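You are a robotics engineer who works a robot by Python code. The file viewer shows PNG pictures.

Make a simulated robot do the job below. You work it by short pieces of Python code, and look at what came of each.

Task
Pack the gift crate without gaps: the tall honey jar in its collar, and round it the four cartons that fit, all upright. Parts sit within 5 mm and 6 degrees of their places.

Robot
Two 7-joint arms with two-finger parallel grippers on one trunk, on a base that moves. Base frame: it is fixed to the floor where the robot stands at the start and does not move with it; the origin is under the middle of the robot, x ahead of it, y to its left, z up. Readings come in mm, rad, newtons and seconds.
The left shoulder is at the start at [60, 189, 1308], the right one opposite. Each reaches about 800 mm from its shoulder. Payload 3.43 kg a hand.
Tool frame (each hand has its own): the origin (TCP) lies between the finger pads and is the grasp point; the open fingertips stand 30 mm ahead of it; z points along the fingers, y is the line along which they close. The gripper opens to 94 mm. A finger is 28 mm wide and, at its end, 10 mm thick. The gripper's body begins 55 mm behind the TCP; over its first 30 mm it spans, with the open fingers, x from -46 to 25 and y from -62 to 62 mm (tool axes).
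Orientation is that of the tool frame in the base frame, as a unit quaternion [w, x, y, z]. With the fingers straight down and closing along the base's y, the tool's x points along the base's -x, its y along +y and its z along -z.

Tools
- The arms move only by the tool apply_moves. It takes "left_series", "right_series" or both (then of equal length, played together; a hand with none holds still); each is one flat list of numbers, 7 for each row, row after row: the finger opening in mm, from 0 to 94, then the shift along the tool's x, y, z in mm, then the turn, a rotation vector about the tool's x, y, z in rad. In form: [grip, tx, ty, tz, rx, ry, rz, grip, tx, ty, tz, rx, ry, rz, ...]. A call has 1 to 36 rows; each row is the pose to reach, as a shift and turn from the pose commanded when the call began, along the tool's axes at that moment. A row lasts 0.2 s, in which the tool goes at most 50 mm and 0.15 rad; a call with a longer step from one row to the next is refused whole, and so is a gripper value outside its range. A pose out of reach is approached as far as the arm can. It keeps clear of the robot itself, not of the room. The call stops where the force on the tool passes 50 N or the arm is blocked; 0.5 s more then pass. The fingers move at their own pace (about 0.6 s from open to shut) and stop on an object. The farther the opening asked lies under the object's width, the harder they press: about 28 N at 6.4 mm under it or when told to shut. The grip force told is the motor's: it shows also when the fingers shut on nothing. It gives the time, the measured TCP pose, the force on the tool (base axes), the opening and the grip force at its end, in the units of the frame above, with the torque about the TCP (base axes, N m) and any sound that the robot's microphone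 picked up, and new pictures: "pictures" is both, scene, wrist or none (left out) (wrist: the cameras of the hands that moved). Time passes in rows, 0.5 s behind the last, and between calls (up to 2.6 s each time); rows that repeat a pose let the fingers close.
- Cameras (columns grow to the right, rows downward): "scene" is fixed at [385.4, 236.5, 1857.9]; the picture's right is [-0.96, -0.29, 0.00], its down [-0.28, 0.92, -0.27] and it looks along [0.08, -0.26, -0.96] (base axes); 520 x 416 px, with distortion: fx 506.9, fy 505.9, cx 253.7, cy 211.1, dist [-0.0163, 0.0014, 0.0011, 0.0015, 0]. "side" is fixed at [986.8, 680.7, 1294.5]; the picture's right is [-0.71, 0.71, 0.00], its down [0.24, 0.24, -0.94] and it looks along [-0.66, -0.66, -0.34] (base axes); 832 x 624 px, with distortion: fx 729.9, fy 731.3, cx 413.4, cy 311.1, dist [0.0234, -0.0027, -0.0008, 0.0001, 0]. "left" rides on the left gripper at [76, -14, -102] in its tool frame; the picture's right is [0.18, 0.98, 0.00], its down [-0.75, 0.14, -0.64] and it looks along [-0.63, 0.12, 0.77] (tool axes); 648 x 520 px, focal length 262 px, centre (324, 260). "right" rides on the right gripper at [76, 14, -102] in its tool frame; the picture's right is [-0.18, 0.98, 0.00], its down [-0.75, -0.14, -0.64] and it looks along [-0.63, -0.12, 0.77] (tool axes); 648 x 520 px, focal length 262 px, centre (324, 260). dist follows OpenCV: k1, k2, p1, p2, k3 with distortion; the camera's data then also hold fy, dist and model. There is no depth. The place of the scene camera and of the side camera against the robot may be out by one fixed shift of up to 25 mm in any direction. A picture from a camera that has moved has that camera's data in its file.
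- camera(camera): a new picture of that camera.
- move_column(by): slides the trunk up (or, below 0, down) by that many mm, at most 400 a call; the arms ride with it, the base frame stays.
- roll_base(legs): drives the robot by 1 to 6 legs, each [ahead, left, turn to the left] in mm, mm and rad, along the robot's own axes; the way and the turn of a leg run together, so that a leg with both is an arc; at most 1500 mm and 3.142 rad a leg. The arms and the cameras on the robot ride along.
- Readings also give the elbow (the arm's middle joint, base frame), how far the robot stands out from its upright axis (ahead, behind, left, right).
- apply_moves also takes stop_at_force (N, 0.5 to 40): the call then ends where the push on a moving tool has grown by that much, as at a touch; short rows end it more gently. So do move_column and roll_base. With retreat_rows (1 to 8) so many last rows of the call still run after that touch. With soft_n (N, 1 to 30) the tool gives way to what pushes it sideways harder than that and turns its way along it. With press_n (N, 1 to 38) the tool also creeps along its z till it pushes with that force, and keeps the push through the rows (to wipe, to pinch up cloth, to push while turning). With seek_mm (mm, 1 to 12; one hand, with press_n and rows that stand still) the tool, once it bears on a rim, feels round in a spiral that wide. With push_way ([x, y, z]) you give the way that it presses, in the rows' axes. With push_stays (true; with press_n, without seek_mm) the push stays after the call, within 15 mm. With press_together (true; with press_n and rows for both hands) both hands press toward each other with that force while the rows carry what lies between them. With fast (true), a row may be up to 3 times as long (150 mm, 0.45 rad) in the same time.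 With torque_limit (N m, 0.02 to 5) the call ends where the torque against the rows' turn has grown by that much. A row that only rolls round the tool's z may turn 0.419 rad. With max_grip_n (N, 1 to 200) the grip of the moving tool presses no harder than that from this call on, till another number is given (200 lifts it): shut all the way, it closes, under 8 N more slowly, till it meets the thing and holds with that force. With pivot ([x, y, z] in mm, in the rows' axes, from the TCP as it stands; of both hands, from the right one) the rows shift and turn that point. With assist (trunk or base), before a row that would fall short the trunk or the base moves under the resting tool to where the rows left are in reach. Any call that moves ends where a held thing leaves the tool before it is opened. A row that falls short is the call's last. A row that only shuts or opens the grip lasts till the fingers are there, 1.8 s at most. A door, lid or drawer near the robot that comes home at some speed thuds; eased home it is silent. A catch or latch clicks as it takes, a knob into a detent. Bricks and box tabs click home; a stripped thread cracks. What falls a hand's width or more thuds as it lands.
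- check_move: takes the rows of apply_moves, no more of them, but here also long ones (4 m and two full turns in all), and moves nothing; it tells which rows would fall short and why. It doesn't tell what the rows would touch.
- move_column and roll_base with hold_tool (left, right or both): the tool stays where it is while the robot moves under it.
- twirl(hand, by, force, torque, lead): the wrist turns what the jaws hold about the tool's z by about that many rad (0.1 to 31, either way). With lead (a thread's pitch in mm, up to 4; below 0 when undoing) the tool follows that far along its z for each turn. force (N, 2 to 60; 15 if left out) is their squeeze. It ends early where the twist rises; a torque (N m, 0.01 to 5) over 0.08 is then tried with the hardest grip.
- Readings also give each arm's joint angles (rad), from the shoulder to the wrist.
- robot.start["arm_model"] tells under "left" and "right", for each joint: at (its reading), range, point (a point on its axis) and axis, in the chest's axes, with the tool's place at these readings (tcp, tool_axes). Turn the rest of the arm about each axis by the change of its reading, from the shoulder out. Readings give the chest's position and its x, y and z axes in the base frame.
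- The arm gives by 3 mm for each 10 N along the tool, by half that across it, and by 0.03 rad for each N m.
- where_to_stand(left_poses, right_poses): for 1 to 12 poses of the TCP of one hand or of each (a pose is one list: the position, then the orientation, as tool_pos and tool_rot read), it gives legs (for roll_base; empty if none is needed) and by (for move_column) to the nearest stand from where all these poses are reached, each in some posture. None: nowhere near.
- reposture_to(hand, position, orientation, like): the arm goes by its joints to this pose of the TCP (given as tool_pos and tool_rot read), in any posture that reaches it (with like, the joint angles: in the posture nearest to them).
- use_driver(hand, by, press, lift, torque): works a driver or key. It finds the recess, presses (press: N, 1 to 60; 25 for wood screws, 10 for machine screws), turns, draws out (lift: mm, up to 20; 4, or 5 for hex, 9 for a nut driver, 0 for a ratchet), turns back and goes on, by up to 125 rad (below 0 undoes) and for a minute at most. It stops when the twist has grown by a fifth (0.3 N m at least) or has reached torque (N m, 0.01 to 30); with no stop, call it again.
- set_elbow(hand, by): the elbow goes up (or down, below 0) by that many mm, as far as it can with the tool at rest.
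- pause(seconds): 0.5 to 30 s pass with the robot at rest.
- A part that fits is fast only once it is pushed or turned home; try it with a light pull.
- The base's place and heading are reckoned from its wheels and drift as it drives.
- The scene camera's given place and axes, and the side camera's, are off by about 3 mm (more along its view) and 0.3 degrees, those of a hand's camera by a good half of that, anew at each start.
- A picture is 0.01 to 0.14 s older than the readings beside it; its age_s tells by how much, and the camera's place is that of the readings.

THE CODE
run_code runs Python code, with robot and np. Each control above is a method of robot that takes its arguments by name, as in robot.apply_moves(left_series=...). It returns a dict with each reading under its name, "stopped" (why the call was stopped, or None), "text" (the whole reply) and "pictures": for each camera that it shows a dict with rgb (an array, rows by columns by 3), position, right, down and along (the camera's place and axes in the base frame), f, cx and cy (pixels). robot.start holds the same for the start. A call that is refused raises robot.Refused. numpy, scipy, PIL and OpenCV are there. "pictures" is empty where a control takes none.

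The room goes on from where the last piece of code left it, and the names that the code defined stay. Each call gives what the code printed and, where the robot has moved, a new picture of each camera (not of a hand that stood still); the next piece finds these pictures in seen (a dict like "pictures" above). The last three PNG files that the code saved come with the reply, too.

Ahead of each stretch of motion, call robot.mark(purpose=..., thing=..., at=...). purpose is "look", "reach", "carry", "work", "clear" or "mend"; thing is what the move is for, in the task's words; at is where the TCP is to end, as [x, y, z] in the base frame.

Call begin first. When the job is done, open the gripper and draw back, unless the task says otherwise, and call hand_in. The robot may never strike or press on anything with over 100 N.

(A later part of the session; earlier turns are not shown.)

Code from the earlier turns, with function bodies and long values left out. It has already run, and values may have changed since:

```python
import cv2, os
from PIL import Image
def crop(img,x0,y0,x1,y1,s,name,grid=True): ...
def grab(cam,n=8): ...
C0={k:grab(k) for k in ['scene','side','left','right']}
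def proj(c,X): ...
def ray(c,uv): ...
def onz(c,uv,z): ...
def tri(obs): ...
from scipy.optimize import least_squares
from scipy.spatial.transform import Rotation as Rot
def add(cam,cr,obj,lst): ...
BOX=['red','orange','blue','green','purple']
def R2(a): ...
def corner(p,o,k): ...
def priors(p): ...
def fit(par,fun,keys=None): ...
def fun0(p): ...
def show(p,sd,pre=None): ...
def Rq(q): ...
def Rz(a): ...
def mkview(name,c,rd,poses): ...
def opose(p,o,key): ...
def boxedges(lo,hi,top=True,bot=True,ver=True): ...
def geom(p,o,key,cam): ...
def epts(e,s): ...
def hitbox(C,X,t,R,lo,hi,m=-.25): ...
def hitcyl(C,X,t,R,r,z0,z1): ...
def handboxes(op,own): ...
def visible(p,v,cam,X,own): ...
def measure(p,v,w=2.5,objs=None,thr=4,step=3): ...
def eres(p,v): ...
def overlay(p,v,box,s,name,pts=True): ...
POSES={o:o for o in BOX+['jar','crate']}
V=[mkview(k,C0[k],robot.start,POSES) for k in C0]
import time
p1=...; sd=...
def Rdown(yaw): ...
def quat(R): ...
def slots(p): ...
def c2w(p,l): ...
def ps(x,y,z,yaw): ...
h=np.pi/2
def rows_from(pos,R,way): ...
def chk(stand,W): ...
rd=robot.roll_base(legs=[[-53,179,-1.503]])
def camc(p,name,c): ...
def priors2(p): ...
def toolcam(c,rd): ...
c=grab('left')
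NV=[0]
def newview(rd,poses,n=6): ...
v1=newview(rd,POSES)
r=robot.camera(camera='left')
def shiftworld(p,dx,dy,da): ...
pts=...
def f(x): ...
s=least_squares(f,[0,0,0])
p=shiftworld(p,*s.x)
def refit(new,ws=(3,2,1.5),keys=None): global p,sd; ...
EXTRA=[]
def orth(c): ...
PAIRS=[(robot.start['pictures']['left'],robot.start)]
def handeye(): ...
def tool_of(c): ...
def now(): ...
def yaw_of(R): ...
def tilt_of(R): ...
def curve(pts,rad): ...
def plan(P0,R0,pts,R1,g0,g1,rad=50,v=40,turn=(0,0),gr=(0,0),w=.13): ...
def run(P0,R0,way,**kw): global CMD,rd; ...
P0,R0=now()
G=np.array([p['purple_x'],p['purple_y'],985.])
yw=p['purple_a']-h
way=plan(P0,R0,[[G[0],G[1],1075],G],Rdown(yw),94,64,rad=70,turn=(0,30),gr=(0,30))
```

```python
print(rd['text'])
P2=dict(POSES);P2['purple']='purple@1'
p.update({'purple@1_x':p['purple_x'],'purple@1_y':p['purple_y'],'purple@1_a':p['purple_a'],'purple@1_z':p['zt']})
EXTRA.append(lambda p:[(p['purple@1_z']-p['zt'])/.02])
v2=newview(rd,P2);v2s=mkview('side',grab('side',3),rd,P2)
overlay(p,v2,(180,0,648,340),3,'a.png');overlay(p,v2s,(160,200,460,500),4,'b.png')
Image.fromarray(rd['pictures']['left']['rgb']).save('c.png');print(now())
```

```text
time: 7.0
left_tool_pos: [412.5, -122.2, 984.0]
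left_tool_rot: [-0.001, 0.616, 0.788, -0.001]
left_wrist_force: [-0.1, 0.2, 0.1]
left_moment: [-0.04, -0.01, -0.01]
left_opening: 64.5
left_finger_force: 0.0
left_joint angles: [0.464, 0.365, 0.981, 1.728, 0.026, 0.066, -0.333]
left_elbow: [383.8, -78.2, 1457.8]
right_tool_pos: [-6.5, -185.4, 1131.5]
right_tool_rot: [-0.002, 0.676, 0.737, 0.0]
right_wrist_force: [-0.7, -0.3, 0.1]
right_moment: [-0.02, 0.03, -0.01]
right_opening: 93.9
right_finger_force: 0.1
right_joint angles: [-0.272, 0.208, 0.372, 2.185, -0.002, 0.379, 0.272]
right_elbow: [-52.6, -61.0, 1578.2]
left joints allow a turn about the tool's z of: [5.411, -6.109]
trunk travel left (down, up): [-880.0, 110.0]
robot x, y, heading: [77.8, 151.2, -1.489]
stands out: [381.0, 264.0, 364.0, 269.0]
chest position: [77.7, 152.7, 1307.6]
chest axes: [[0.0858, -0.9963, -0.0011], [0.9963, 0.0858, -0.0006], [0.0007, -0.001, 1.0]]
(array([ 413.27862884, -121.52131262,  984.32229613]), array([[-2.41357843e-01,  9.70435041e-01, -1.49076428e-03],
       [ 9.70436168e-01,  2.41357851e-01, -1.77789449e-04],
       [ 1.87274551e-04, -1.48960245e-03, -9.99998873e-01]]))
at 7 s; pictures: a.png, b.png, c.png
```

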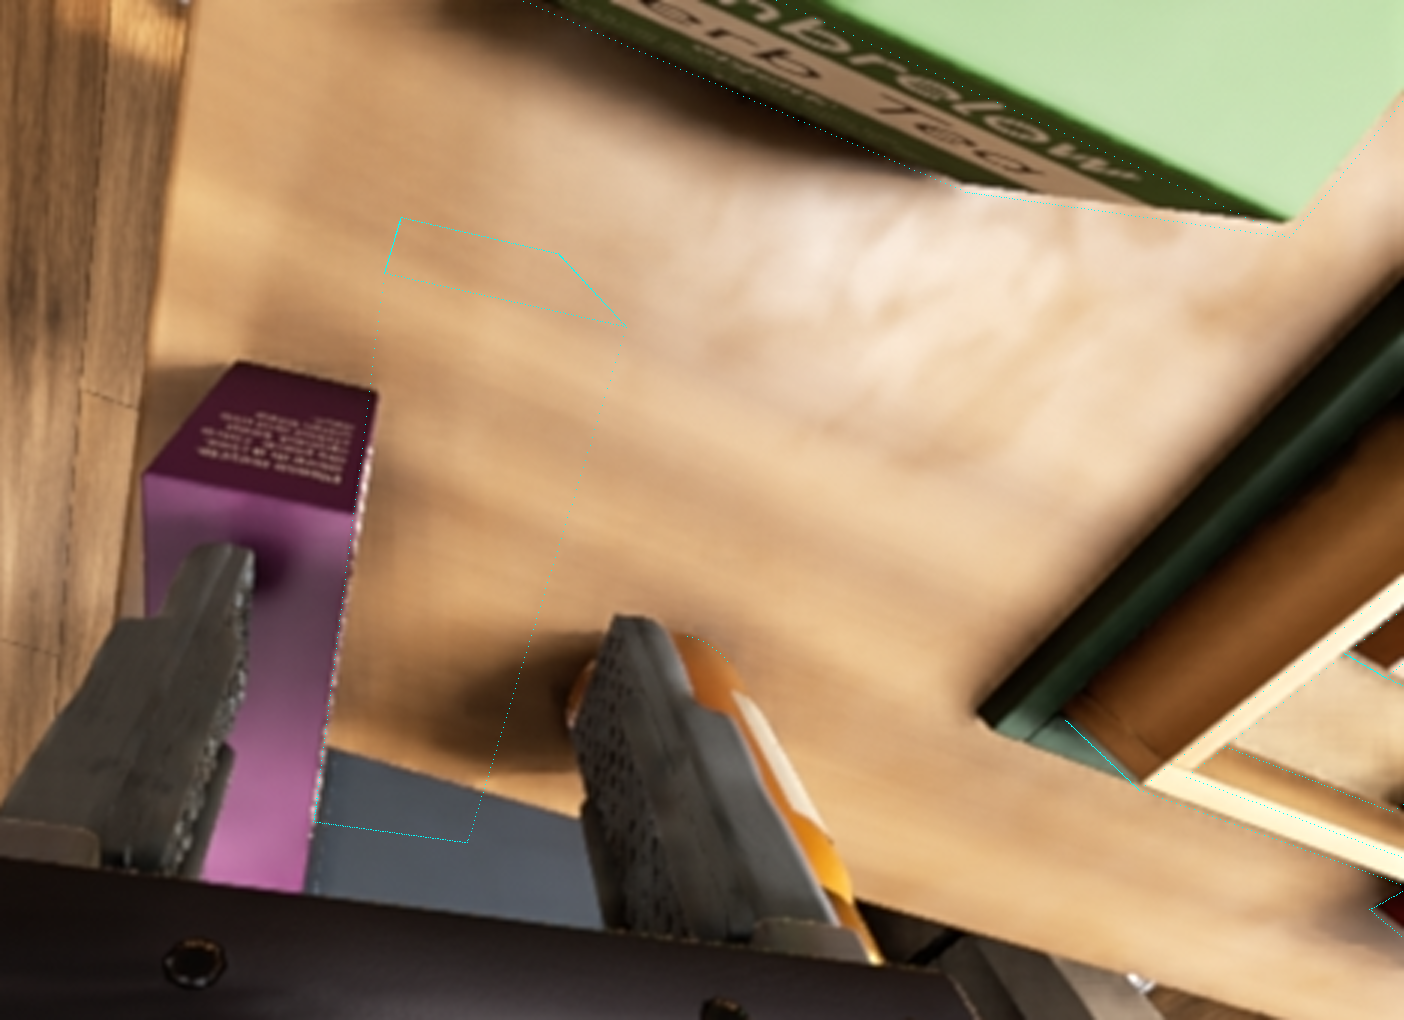

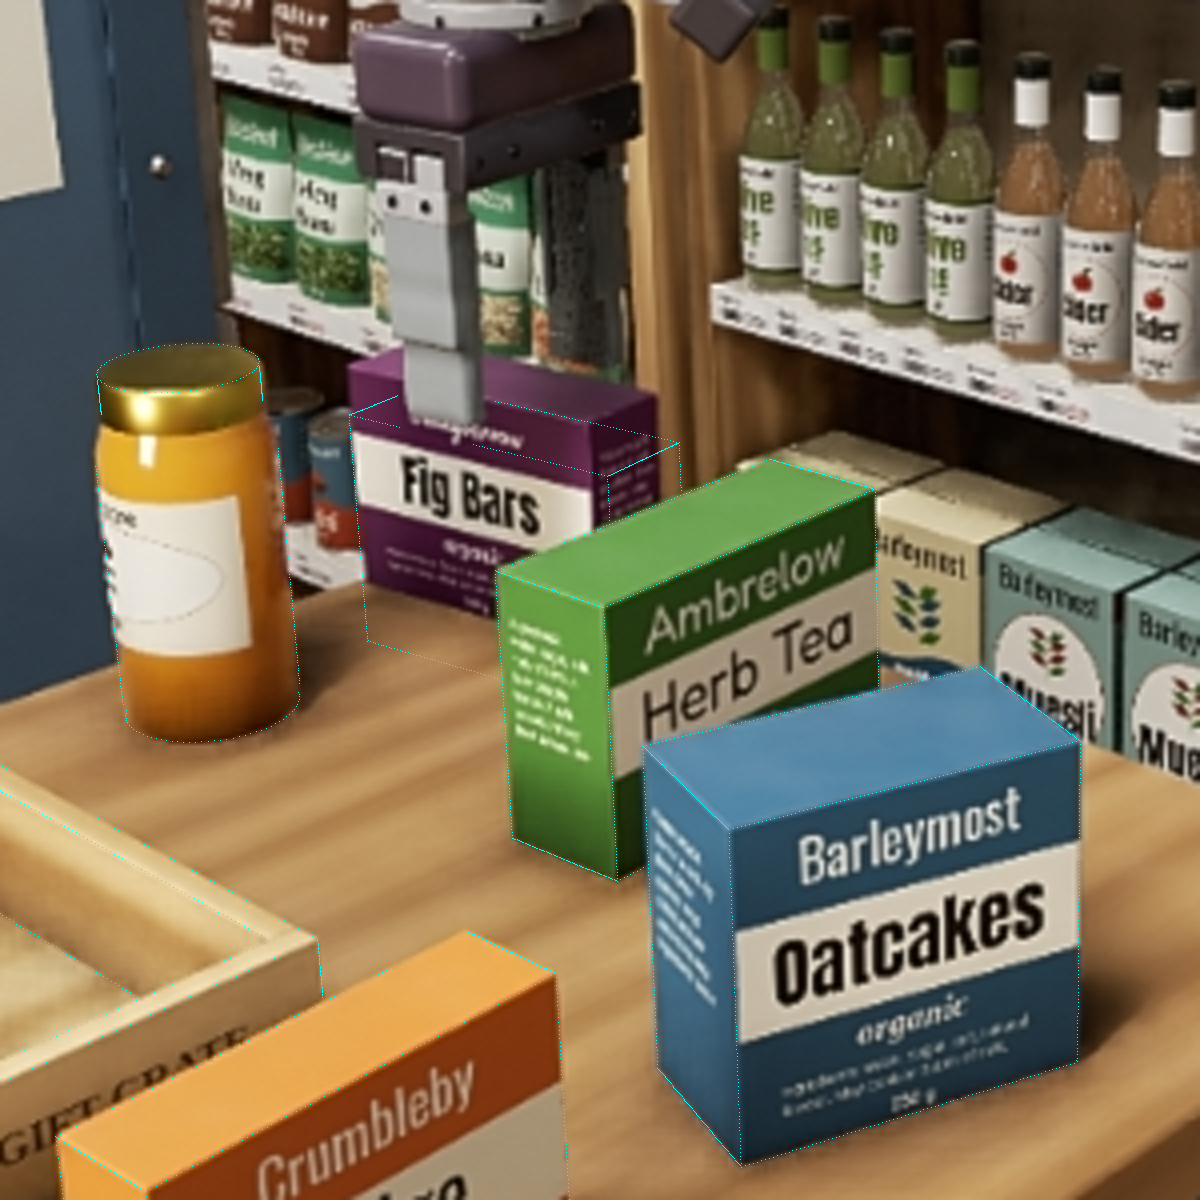

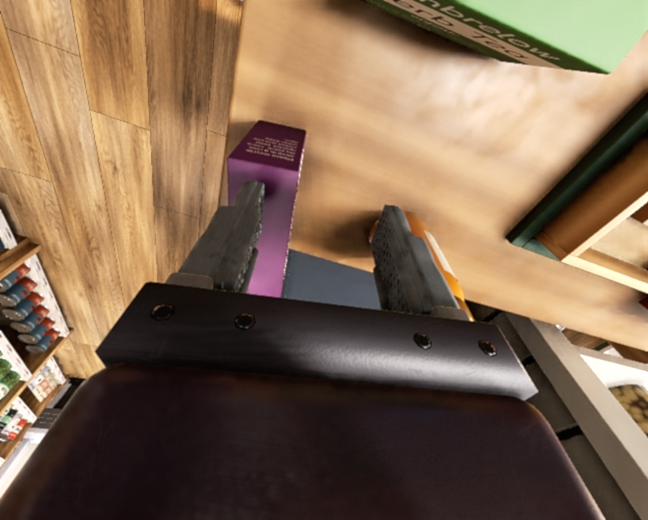

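```python
def initpose(key,o,obs,keys=('x','y','a')):
    def f(x):
        q=dict(p);q.update({key+'_'+k:xx for k,xx in zip(keys,x)});t,R=opose(q,o,key)
        return np.ravel([proj(camc(q,v['name'],v['c']),t+R@np.array([k[0]*q[o+'_lx']/2,k[1]*q[o+'_ly']/2,q[o+'_h']*k[2]]))[0]-uv for v,k,uv in obs])
    s=least_squares(f,[p[key+'_'+k] for k in keys]);p.update({key+'_'+k:xx for k,xx in zip(keys,s.x)});print(s.x,s.fun.round(1))
z3=lambda u,w:np.array([180+u/3-.5,w/3-.5]);z4=lambda u,w:np.array([160+u/4-.5,200+w/4-.5])
initpose('purple@1','purple',[(v2,(-1,1,1),z3(143,474)),(v2,(1,1,1),z3(356,514)),(v2,(-1,1,0),z3(238,360)),(v2,(1,1,0),z3(379,393)),(v2s,(1,-1,1),z4(348,366)),(v2s,(-1,1,1),z4(657,395)),(v2s,(1,-1,0),z4(366,582))])
def priors2(p):
    r=list(priors(p))+[p['od0']/10,p['od1']/10,p['od2']/.03,p['fl']/.002]
    r+=[p[k]/(.5 if int(k[-1])<3 else .0015) for k in p if k[0]=='v' and k[1].isdigit()]
    return r
V+=[v2,v2s]
refit([v2,v2s],ws=(6,4,2,1.5));show(p,sd,('z','purple','green','cr_','left','v','pp','fl','od'))
overlay(p,v2,(180,0,648,340),3,'a.png');overlay(p,v2s,(160,200,460,500),4,'b.png')
for c,r in PAIRS: print(toolcam(c,r)[0])
```

```text
[ 3.86607499e+02 -1.71078013e+02  2.27239687e-01] [-0.5  0.1  0.8  1.1 -1.  -0.4  0.8 -0.6 -0.1  0.2  0.8 -0.4 -0.1  0.5]
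rms [0.87, 0.63, 0.69, 0.61, 0.66, 0.84, 0.62]
zt=852.4±1.6; zf=860.4±1.6; zc=884.0±1.5; zr=904.7±1.5; green_x=435.6±1.1; green_y=6.4±1.3; green_a=0.1341±0.0021; green_lx=126.5±0.32; green_ly=47.3±0.15; green_h=92.7±0.23; purple_x=415.0±1; purple_y=-122.1±1.3; purple_a=0.2421±0.0023; purple_lx=39.3±0.12; purple_ly=119.1±0.29; purple_h=88.9±0.23; cr_x=721.2±1.5; cr_y=-1.2±1.5; cr_a=0.0717±0.0019; cr_lx=155.8±0.37; cr_ly=171.8±0.41; left0=-0.6±0.98; left1=-0.8±0.9; left2=0.5±1.6; left3=-0.0023±0.00096; left4=0.0019±0.001; left5=0.0013±0.0011; pp_hand=-0.7±0.17; pp_fix=0.8±0.54; od0=-0.8±1.5; od1=1.6±1.6; od2=0.0099±0.0016; fl=-0.0004±0.0011; v1_0=0.1377±0.42; v1_1=-1.1±0.55; v1_2=-0.2364±0.4; v1_3=0.0022±0.0012; v1_4=-0.0010±0.0011; v1_5=-0.0008±0.0012; purple@1_x=386.1±1; purple@1_y=-170.6±1.3; purple@1_a=0.2264±0.0022; purple@1_z=852.4±1.6; v2_0=-0.2581±0.43; v2_1=0.6±0.51; v2_2=0.5±0.43; v2_3=0.0053±0.0012; v2_4=0.0014±0.0011; v2_5=0.0035±0.0013
[  75.9   -15.   -102.35]
[  76.88  -13.43 -102.94]
at 7 s; pictures: a.png, b.png
```

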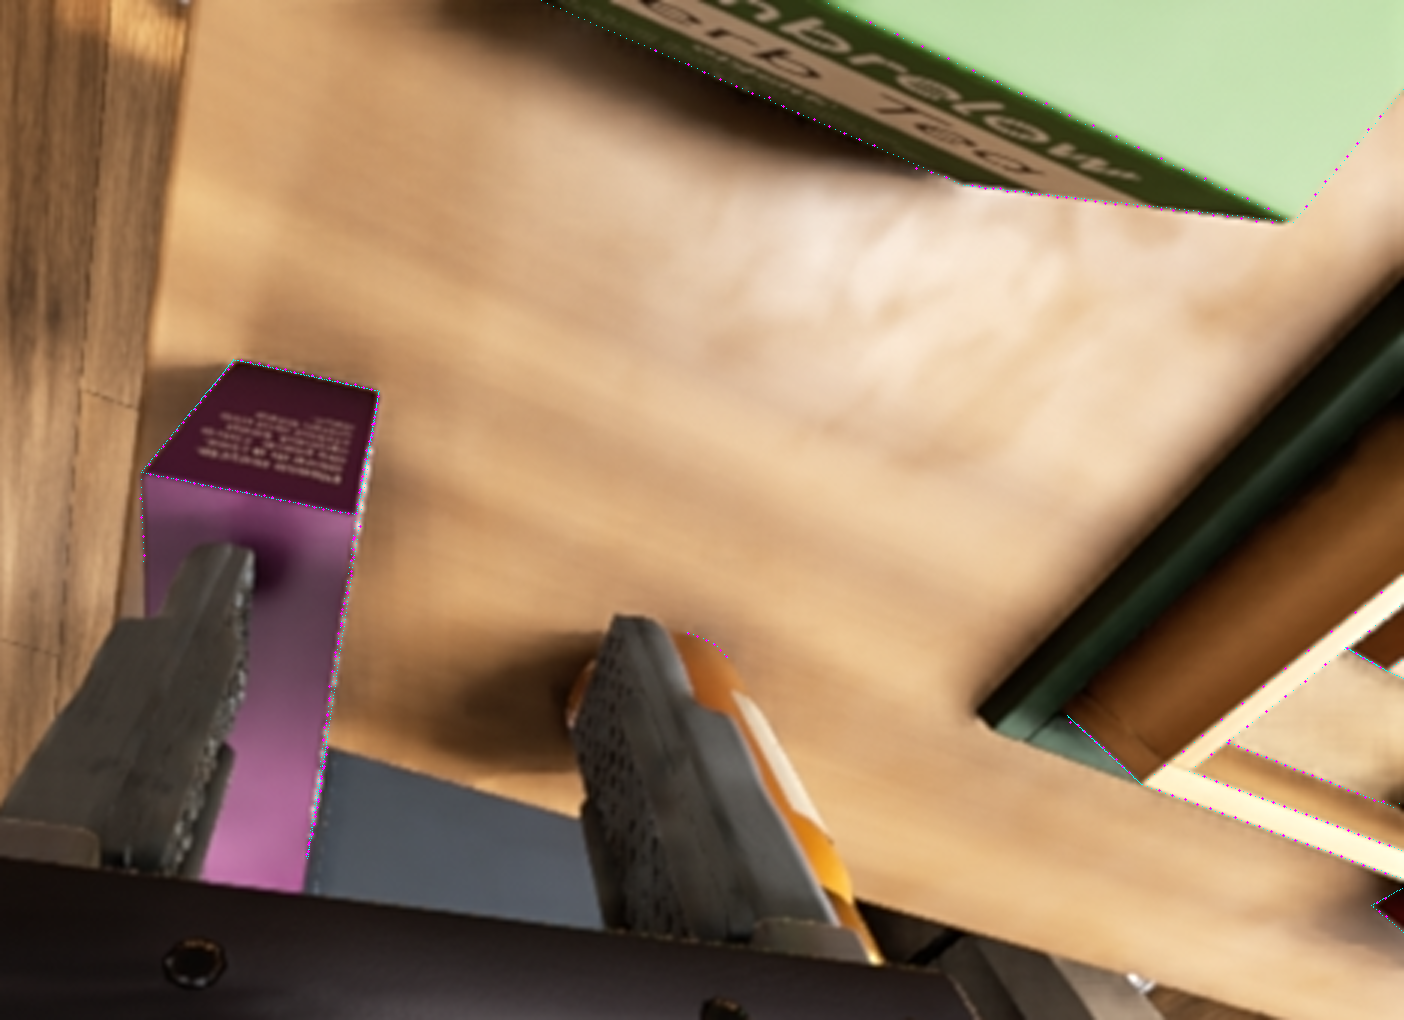

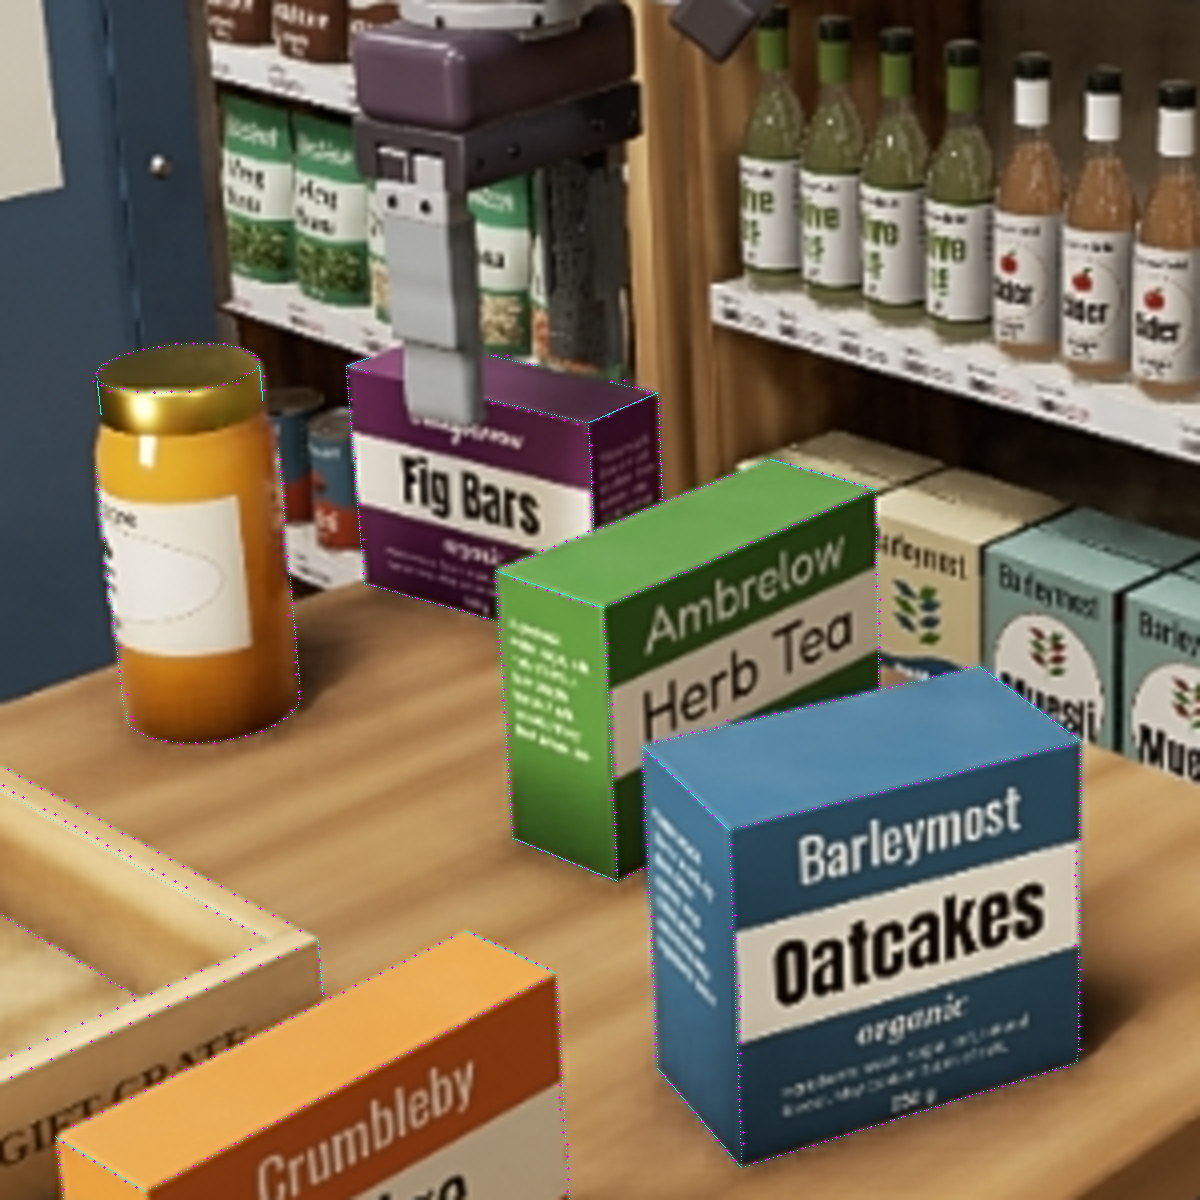

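```python
def priors2(p):
    r=list(priors(p))+[p['od0']/10,p['od1']/10,p['od2']/.03,p['fl']/.002]
    r+=[p[k]/(.8 if int(k[-1])<3 else .003) for k in p if k[0]=='v' and k[1].isdigit()]
    return r
def truetool(p,v):
    q=dict(p);q.update({f'left{i}':0 for i in range(6)});return tool_of(camc(q,'left',v['c']))
refit([v2],ws=(1.5,))
P0,R0=truetool(p,v2);print(P0,yaw_of(R0),tilt_of(R0))
G=np.array([p['purple@1_x'],p['purple@1_y'],980.]);yw=p['purple@1_a']-h
way=plan(P0,R0,[G],Rdown(yw),64,64,v=22)
robot.mark(purpose='reach',thing='Fig Bars carton',at=[float(G[0]),float(G[1]),936.])
run(P0,R0,way)
v3=newview(rd,P2);V.append(v3);refit([v3],ws=(6,3,1.5));show(p,sd,('z','purple','left','v3','pp','fl'))
P0,R0=truetool(p,v3);print(P0,yaw_of(R0),tilt_of(R0),'cmd',G,yw,'read',now()[0])
overlay(p,v3,(180,0,648,340),3,'a.png')
```

```text
rms [0.86, 0.62, 0.68, 0.61, 0.66, 0.82, 0.62]
[ 413.27152705 -121.76375426  983.70775618] -1.3290726906922274 [0.00816031 0.00059414]
4 rows; stopped None pos [385.4, -172.4, 982.2] err [ 0.15 -2.17  1.89] [-0.0054 -0.0003  0.0077] F [-0.4, -0.2, 0.4] M [0.03, -0.04, -0.01] open 64.5 0.1 chest [77.5, 152.4, 1307.6] []
rms [0.86, 0.62, 0.68, 0.61, 0.69, 0.83, 0.61, 0.97]
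zt=852.2±1.6; zf=860.4±1.6; zc=884.0±1.6; zr=904.7±1.5; purple_x=415.7±1.1; purple_y=-122.2±1.3; purple_a=0.2425±0.0027; purple_lx=39.3±0.11; purple_ly=119.2±0.3; purple_h=88.9±0.23; left0=-0.2689±0.97; left1=-1.0±0.94; left2=0.0393±1.6; left3=-0.0032±0.001; left4=0.0027±0.0011; left5=0.0011±0.0011; pp_hand=-0.7±0.16; pp_fix=0.9±0.56; fl=0.0000±0.0011; purple@1_x=386.6±1.1; purple@1_y=-170.7±1.3; purple@1_a=0.2247±0.0024; purple@1_z=852.2±1.6; v3_0=-0.4857±0.55; v3_1=-0.4080±0.55; v3_2=-1.2±0.58; v3_3=0.0029±0.0016; v3_4=0.0042±0.0017; v3_5=0.0013±0.0017
[ 385.82688459 -171.24018475  982.32228796] -1.335170750095495 [-0.00116818 -0.00283595] cmd [ 386.17728675 -170.3535158   980.        ] -1.3446270652282057 read [ 386.32616426 -172.52449531  981.89427494]
at 8 s; pictures: scene, left, side, a.png
```

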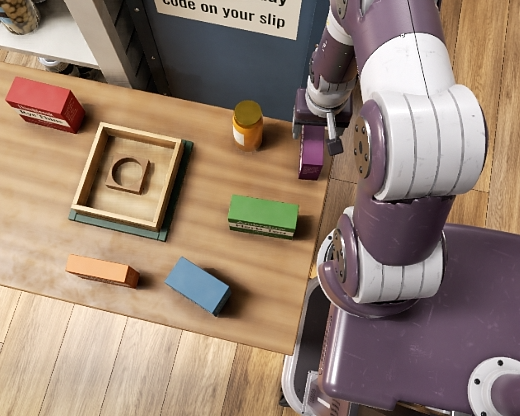

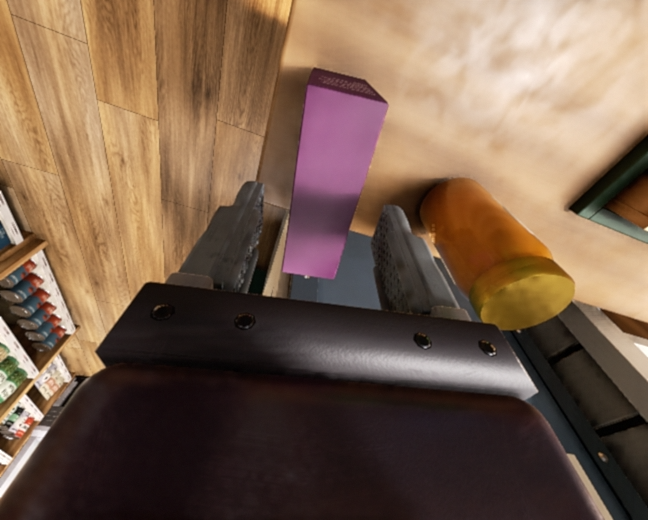

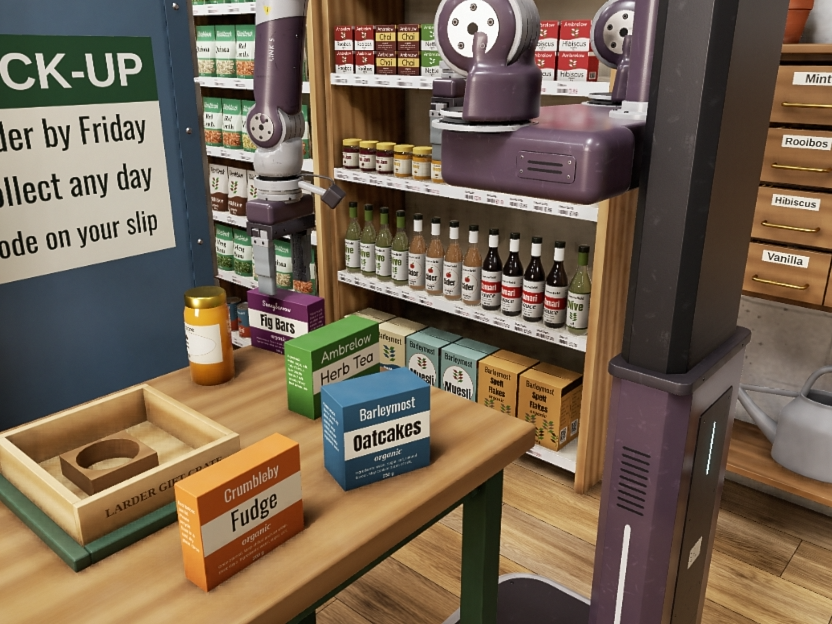

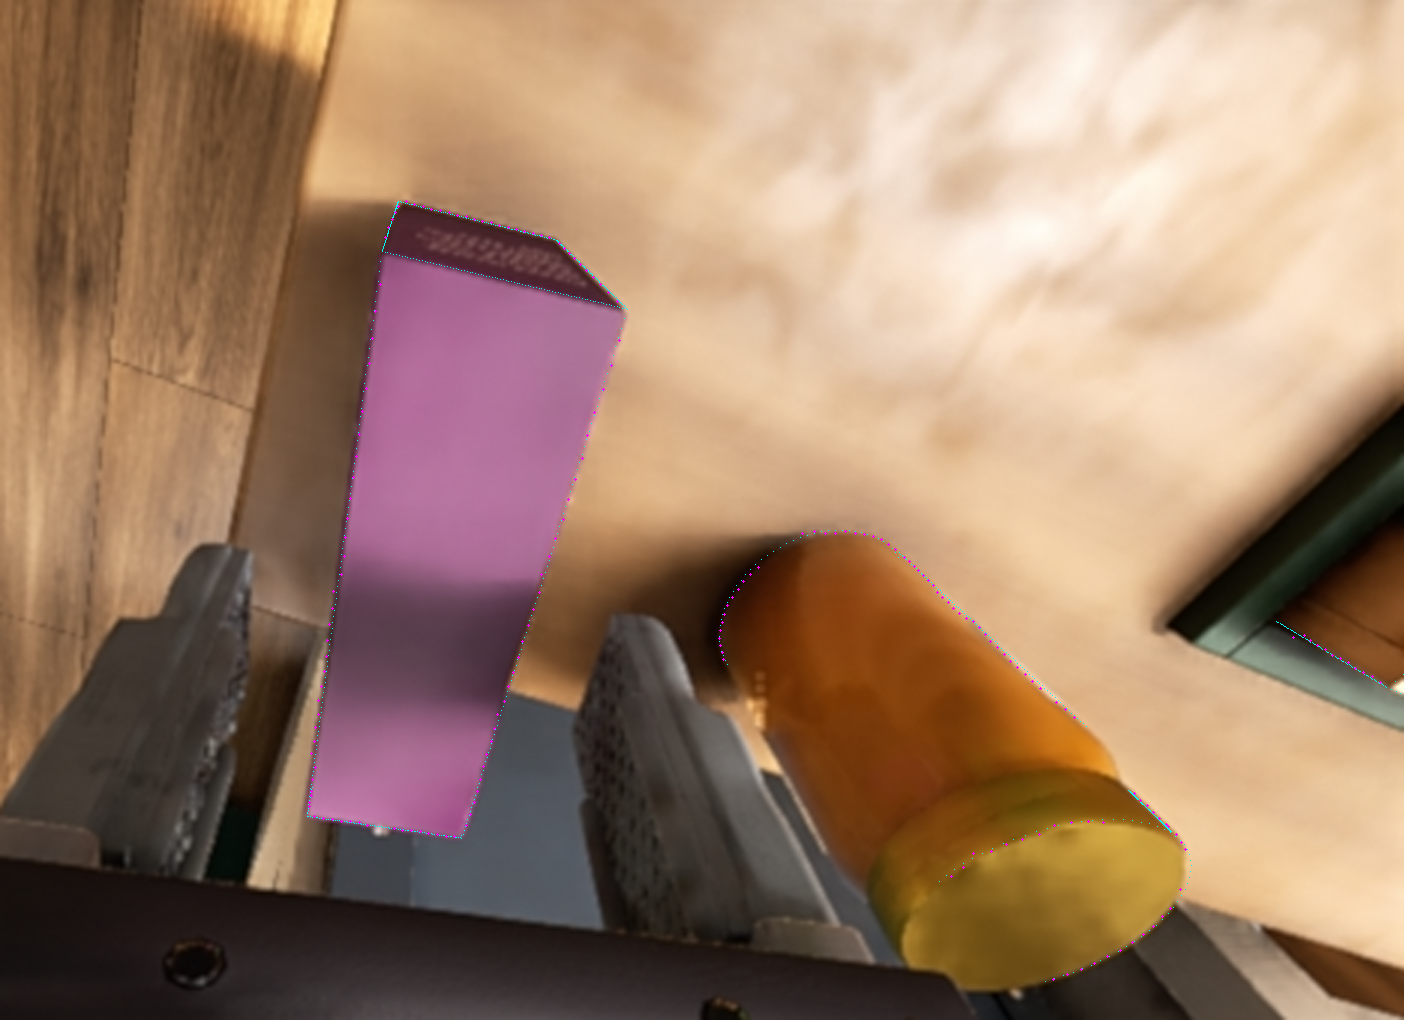

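```python
def blend(A,B,f=.5): return A[0]+(B[0]-A[0])*f, A[1]@Rot.from_rotvec(Rot.from_matrix(A[1].T@B[1]).as_rotvec()*f).as_matrix()
P0,R0=blend(CMD,truetool(p,v3),.6)
G=np.array([p['purple@1_x'],p['purple@1_y'],p['zt']+p['purple_h']-5]);yw=p['purple@1_a']-h
way=plan(P0,R0,[G],Rdown(yw),64,56,v=18)
way+=[(0,G,Rdown(yw))]
run(P0,R0,way);print(rd['time'])
```

```text
5 rows; stopped None pos [385.4, -172.0, 938.1] err [-0.93 -1.42  2.23] [-0.0069  0.0034 -0.0031] F [0.0, 0.3, 0.4] M [-0.05, 0.03, 0.0] open 43.9 28.0 chest [77.6, 152.4, 1307.6] []
10.4
at 10 s; pictures: scene, left, side
```

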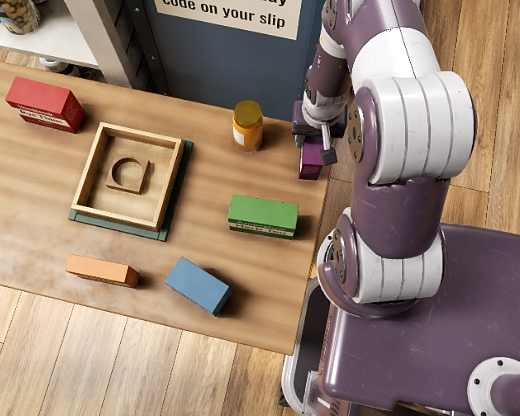

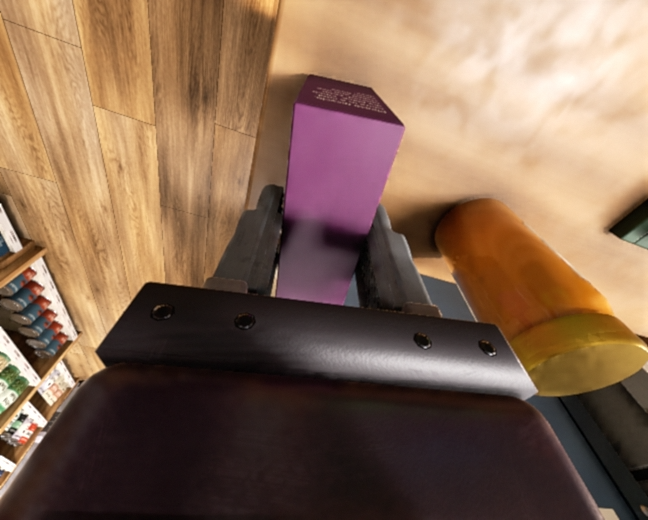

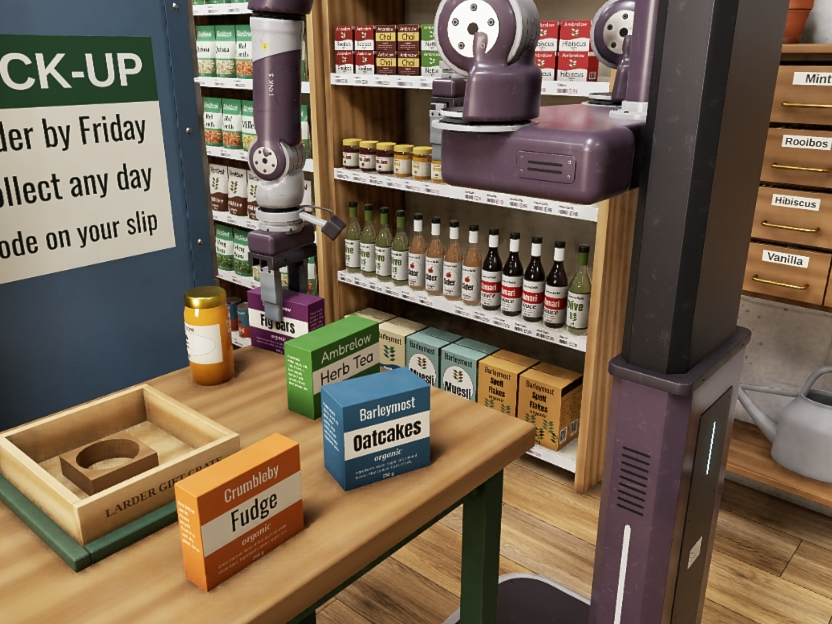

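```python
def newpose(o,tag,t,R,free=True):
    key=f'{o}@{tag}';a=np.arctan2(R[1,0],R[0,0]);rv=Rot.from_matrix(R@Rz(a).T).as_rotvec()
    p.update({key+'_x':t[0],key+'_y':t[1],key+'_z':t[2],key+'_a':a})
    if free:p.update({key+'_rx':rv[0],key+'_ry':rv[1]})
    return key
k=newpose('purple',2,*opose(p,'purple','purple@1'),free=False)
EXTRA.append(lambda p:[(p['purple@2_z']-p['zt'])/.1])
P3=dict(P2,purple=k)
v4=newview(rd,P3);v4s=mkview('side',grab('side',3),rd,P3);V+=[v4,v4s];refit([v4,v4s],ws=(5,3,1.5));show(p,sd,('z','purple','left','v4','pp','fl'))
P0,R0=truetool(p,v4);print(P0,yaw_of(R0),tilt_of(R0))
def inhand(p,v,o):
    P_,R_=truetool(p,v);t,R=opose(p,o,v['poses'][o]);return R_.T@(t-P_),R_.T@R
print(inhand(p,v4,'purple'))
overlay(p,v4,(190,50,470,330),4,'a.png')
cam=camc(p,'left',v4['c']);im=np.array(Image.open('a.png'))
for s_ in(1,-1):
    for z in(30,20,10,0,-10,-20,-30):
        q=(proj(cam,P0+R0@np.array([14,s_*43.9/2,z]))[0]-[190,50]+.5)*4;cv2.circle(im,(int(q[0]),int(q[1])),3,(0,255,0),-1)
Image.fromarray((255*(im/255.)**.7).astype(np.uint8)).save('a.png')
crop(v4s['c']['rgb'],230,220,350,370,7,'b.png')
```

```text
rms [0.88, 0.61, 0.7, 0.64, 0.75, 0.83, 0.6, 0.92, 1.13, 0.58]
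zt=851.8±1.6; zf=860.0±1.6; zc=883.7±1.5; zr=904.4±1.5; purple_x=415.9±1.1; purple_y=-122.6±1.3; purple_a=0.2420±0.0025; purple_lx=39.2±0.11; purple_ly=119.2±0.29; purple_h=89.0±0.22; left0=0.0755±0.95; left1=-0.9±0.93; left2=-0.2145±1.6; left3=-0.0038±0.00096; left4=0.0028±0.001; left5=0.0009±0.0011; pp_hand=-0.7±0.15; pp_fix=1.4±0.6; fl=0.0009±0.0011; purple@1_x=386.9±1.1; purple@1_y=-171.0±1.3; purple@1_a=0.2242±0.0023; purple@1_z=851.8±1.6; purple@2_x=386.0±1.1; purple@2_y=-172.0±1.3; purple@2_z=851.5±1.6; purple@2_a=0.2232±0.0028; v4_0=0.3613±0.54; v4_1=0.3191±0.49; v4_2=-1.0±0.54; v4_3=0.0006±0.0012; v4_4=0.0015±0.0019; v4_5=-0.0027±0.0018
[ 386.02661807 -171.52360986  939.29739132] -1.3461060447449007 [-0.00658745  0.00424364]
(array([-1.52943606e-02,  3.63959815e-01,  8.77948299e+01]), array([[-0.00146717,  0.99998393, -0.00547635],
       [ 0.99998326,  0.00143648, -0.00560458],
       [-0.00559662, -0.00548448, -0.9999693 ]]))
at 10 s; pictures: a.png, b.png
```

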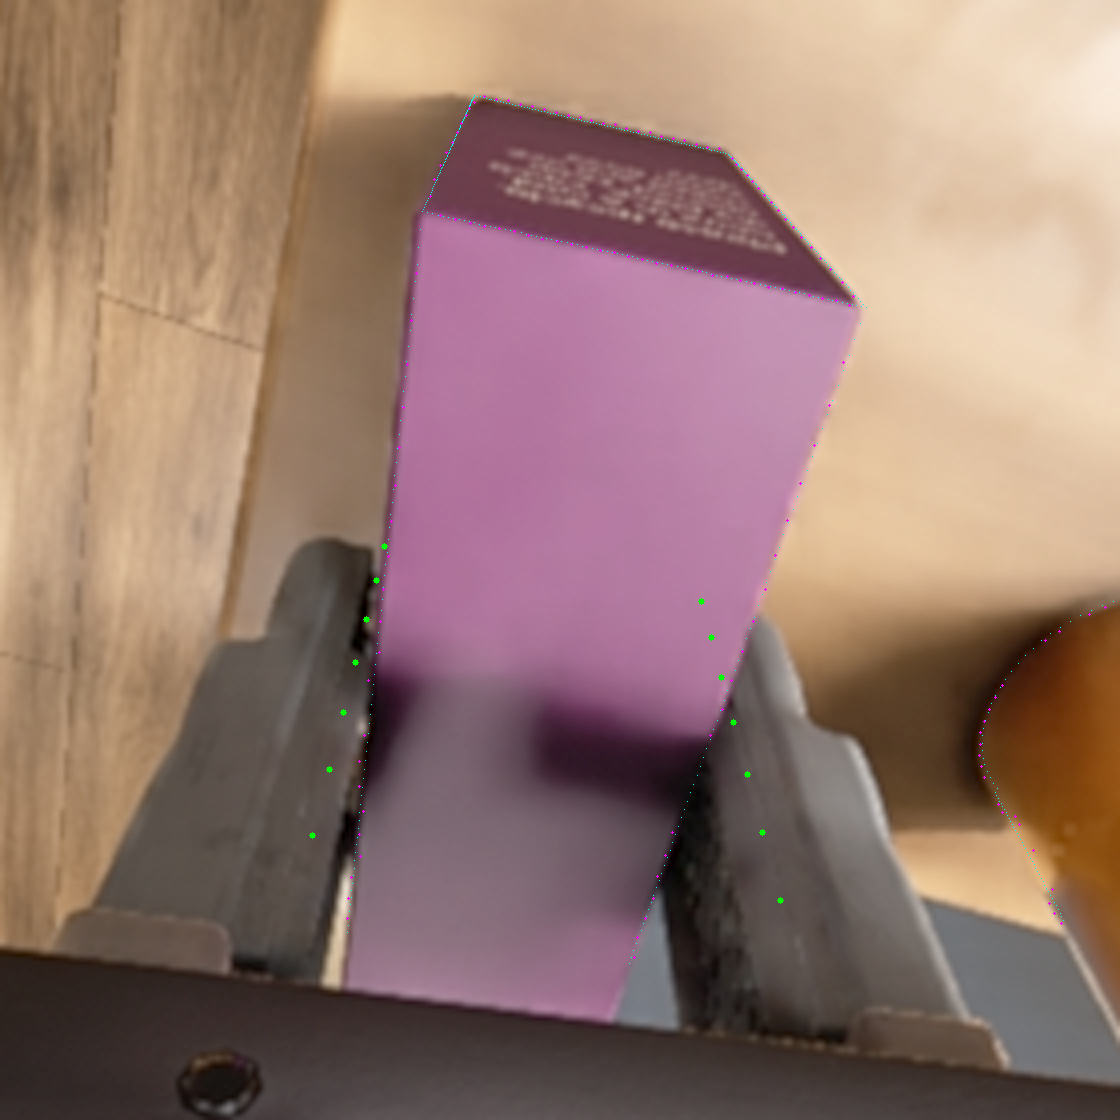

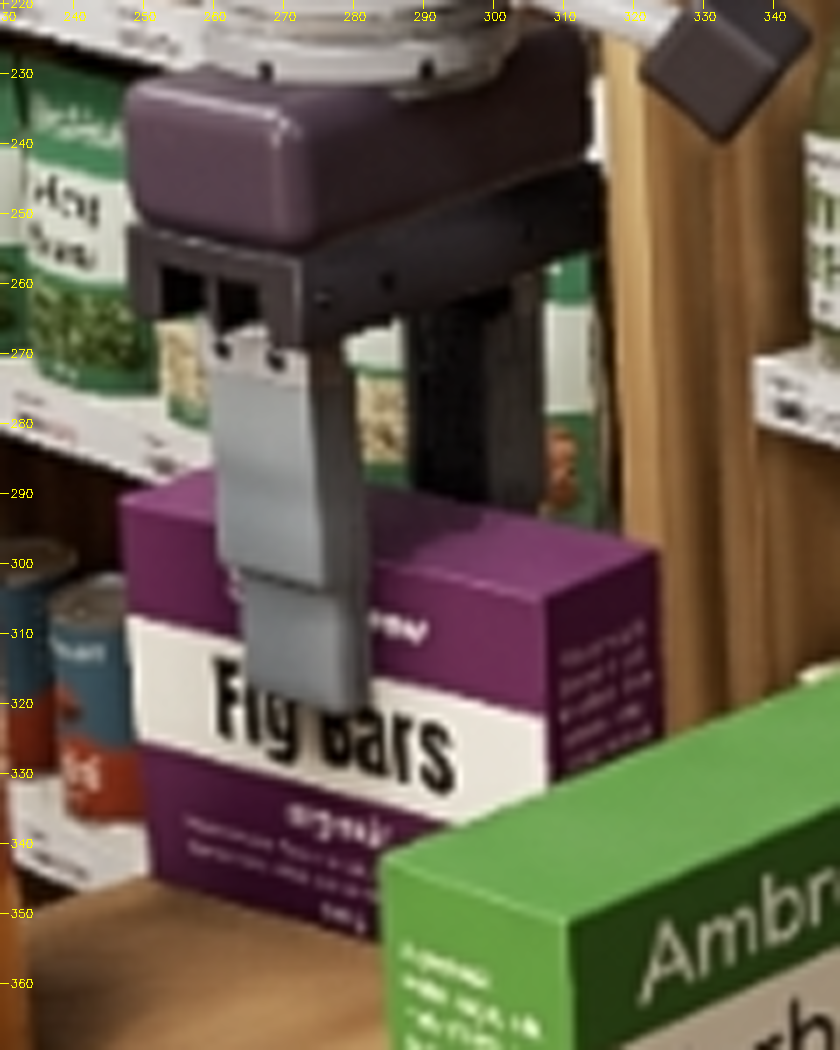

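```python
def slotpose(p,o,da,z,off=(0,0)):
    s_=slots(p)[o];return np.r_[c2w(p,[(s_[0]+s_[1])/2+off[0],(s_[2]+s_[3])/2+off[1]]),z],Rz(p['cr_a']+da)
def tool_for(T,ih):
    R=T[1]@ih[1].T;return T[0]-R@ih[0],R
ih=inhand(p,v4,'purple')
P0,R0=blend(CMD,truetool(p,v4),.6)
G,RG=tool_for(slotpose(p,'purple',h,p['zr']+12),ih);print(G,yaw_of(RG))
way=plan(P0,R0,[[P0[0],P0[1],1092],[G[0],G[1],1092],G],RG,0,0,rad=[50,75],v=38,turn=(60,50))
print(robot.check_move(left_series=rows_from(P0,R0,way))['text'])
robot.mark(purpose='carry',thing='Fig Bars carton',at=[float(G[0]),float(G[1]),948.])
run(P0,R0,way)
```

```text
[ 709.39504353  -67.49036369 1004.18384249] 0.07249975669504155
every row is in reach
18 rows; stopped None pos [710.6, -67.9, 1002.2] err [ 1.62 -1.68 -0.73] [-0.0033 -0.0008 -0.0074] F [-0.2, 0.6, -3.1] M [0.01, -0.01, -0.01] open 43.9 28.2 chest [80.0, 152.9, 1307.7] []
at 14 s; pictures: scene, left, side
```

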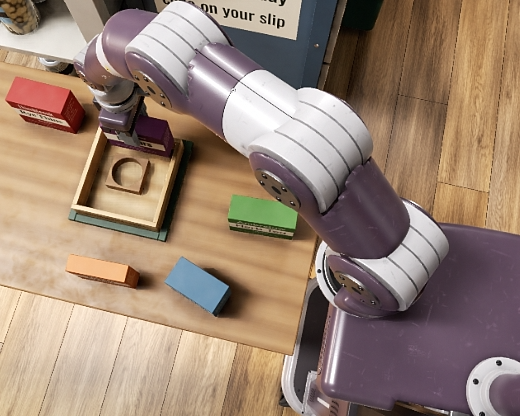

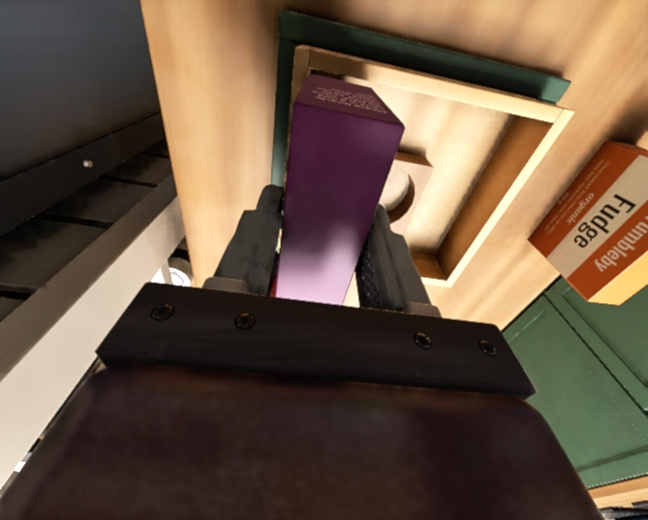

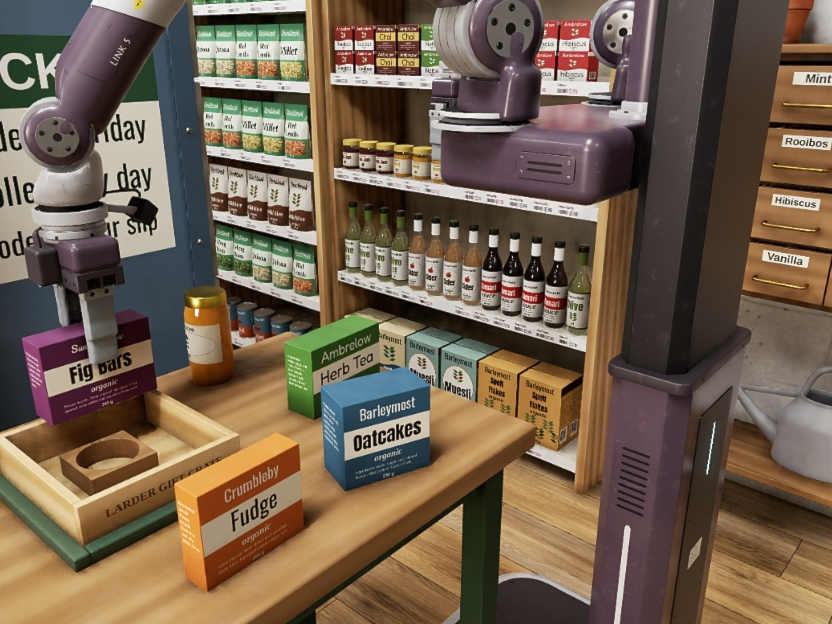

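```python
class Spy(dict):
    def __init__(s,d): super().__init__(d);s.used=set()
    def __getitem__(s,k): s.used.add(k);return dict.__getitem__(s,k)
    def get(s,k,d=None):
        if k in s:s.used.add(k)
        return dict.get(s,k,d)
def gn(iters=4):
    global p,sd,COV,KEYS
    keys=list(p);ix={k:i for i,k in enumerate(keys)}
    blocks=[(lambda q,v=v:eres(q,v),True) for v in V]+[(lambda q:np.array(priors2(q)),False)]+[(lambda q,e=e:np.array(e(q),float).ravel(),False) for e in EXTRA]
    Js=[]
    for f,rob in blocks:
        s_=Spy(p);r0=f(s_);us=sorted(s_.used);J=np.zeros((len(r0),len(us)));q=dict(p)
        for j,k in enumerate(us):
            q[k]=p[k]+1e-5;J[:,j]=(f(q)-r0)/1e-5;q[k]=p[k]
        Js.append((np.array([ix[k] for k in us],int),J))
    for it in range(iters):
        H=np.eye(len(keys))*1e-6;g=np.zeros(len(keys))
        for (f,rob),(ii,J) in zip(blocks,Js):
            r=f(p);w=1/(1+(r/1.5)**2) if rob else np.ones(len(r))
            H[np.ix_(ii,ii)]+=J.T@(J*w[:,None]);g[ii]+=J.T@(w*r)
        d=np.linalg.solve(H,-g)
        for k,x in zip(keys,d):p[k]+=x
    COV=np.linalg.inv(H);KEYS=keys;sd=dict(zip(keys,np.sqrt(np.diag(COV))))
def refit(new,ws=(3,2,1.5)):
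    for w in ws:
        for v in new: measure(p,v,w=w if v['name']=='left' else min(w,3 if v['name']=='side' else 2))
        gn()
    print('rms',[round(float(np.sqrt((eres(p,v)**2).mean())),2) for v in new])
def incrate(p,o,key):
    t,R=opose(p,o,key);Q=Rz(p['cr_a']);return Q.T@(t-[p['cr_x'],p['cr_y'],p['zf']]),Q.T@R
def extent(p,o,key,z=0):
    t,R=incrate(p,o,key);X=np.array([[sx*p[o+'_lx']/2,sy*p[o+'_ly']/2,z] for sx in(1,-1) for sy in(1,-1)])@R.T+t
    return np.array([X[:,0].min(),X[:,0].max(),X[:,1].min(),X[:,1].max()])
def report(o,key):
    t,R=incrate(p,o,key);s_=slots(p)[o];a=(np.arctan2(R[1,0],R[0,0])+h/2)%h-h/2
    print(key,'off',(t-[(s_[0]+s_[1])/2,(s_[2]+s_[3])/2,0]).round(2),'yaw',round(a,4),'lean',R[:2,2].round(4),'' if o=='jar' else ('gaps -x +x -y +y',((extent(p,o,key)-s_)*[1,-1,1,-1]).round(2)))
def look(poses,ws=(6,4,2.5,1.5),fixed=('side','scene')):
    v=newview(rd,poses);new=[v]+[mkview(n,grab(n,3),rd,poses) for n in fixed];V.extend(new);refit(new,ws);return new
TAG=[10]
def heldlook(o,ih,poses,**kw):
    Pn,Rn=now();TAG[0]+=1;k=newpose(o,TAG[0],Pn+Rn@ih[0],Rn@ih[1])
    if o=='jar': del p[k+'_a']
    new=look(dict(poses,**{o:k}),**kw);report(o,k);return k,new
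t0=time.time()
k,new=heldlook('purple',ih,P3);print(time.time()-t0)
show(p,sd,('z','purple_',k,'left',f'v{NV[0]}','pp','fl','cr_','co_','wall'))
print(inhand(p,new[0],'purple'),truetool(p,new[0])[0],now()[0],CMD[0])
overlay(p,new[0],(250,0,648,320),3,'a.png');overlay(p,new[1],(0,290,260,580),4,'b.png');overlay(p,new[2],(60,100,200,250),7,'c.png')
```

```text
rms [0.74, 0.62, 0.77]
purple@11 off [ 0.34 -0.77 57.  ] yaw -0.0033 lean [0.0075 0.0076] ('gaps -x +x -y +y', array([1.55, 0.87, 0.59, 2.14]))
9.613108158111572
zt=850.7±1.4; zf=858.8±1.3; zc=882.5±1.3; zr=903.1±1.3; wall=8.8±0.04; purple_x=417.0±0.62; purple_y=-123.7±0.67; purple_a=0.2419±0.0021; purple_lx=39.2±0.085; purple_ly=119.3±0.22; purple_h=89.1±0.18; cr_x=724.0±0.79; cr_y=-2.9±0.73; cr_a=0.0701±0.0017; cr_lx=156.0±0.28; cr_ly=172.4±0.31; co_x=8.0±0.041; co_y=-8.0±0.054; co_lx=71.6±0.14; co_ly=71.9±0.15; left0=1.0±0.54; left1=-0.2165±0.73; left2=1.1±1.1; left3=-0.0027±0.0008; left4=0.0016±0.00083; left5=0.0009±0.00092; pp_hand=-0.5±0.12; pp_fix=0.5±0.26; co_r=31.2±0.075; fl=0.0021±0.00092; purple@11_x=711.9±0.79; purple@11_y=-69.7±0.73; purple@11_z=915.8±1.3; purple@11_a=1.6±0.0025; purple@11_rx=-0.0081±0.0022; purple@11_ry=0.0070±0.0011; v5_0=0.5±0.72; v5_1=0.2407±0.6; v5_2=-0.2887±0.55; v5_3=0.0035±0.0012; v5_4=-0.0035±0.0013; v5_5=-0.0033±0.0013
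(array([-0.87338607,  0.64487518, 87.73341   ]), array([[ 0.00139788,  0.99993889, -0.01096671],
       [ 0.99997688, -0.00147074, -0.0066384 ],
       [-0.00665413, -0.01095717, -0.99991783]])) [ 710.64917356  -69.18383519 1003.5577062 ] [ 711.01496665  -69.16583695 1003.44972421] [ 709.39504353  -67.49036369 1004.18384249]
at 14 s; pictures: a.png, b.png, c.png
```

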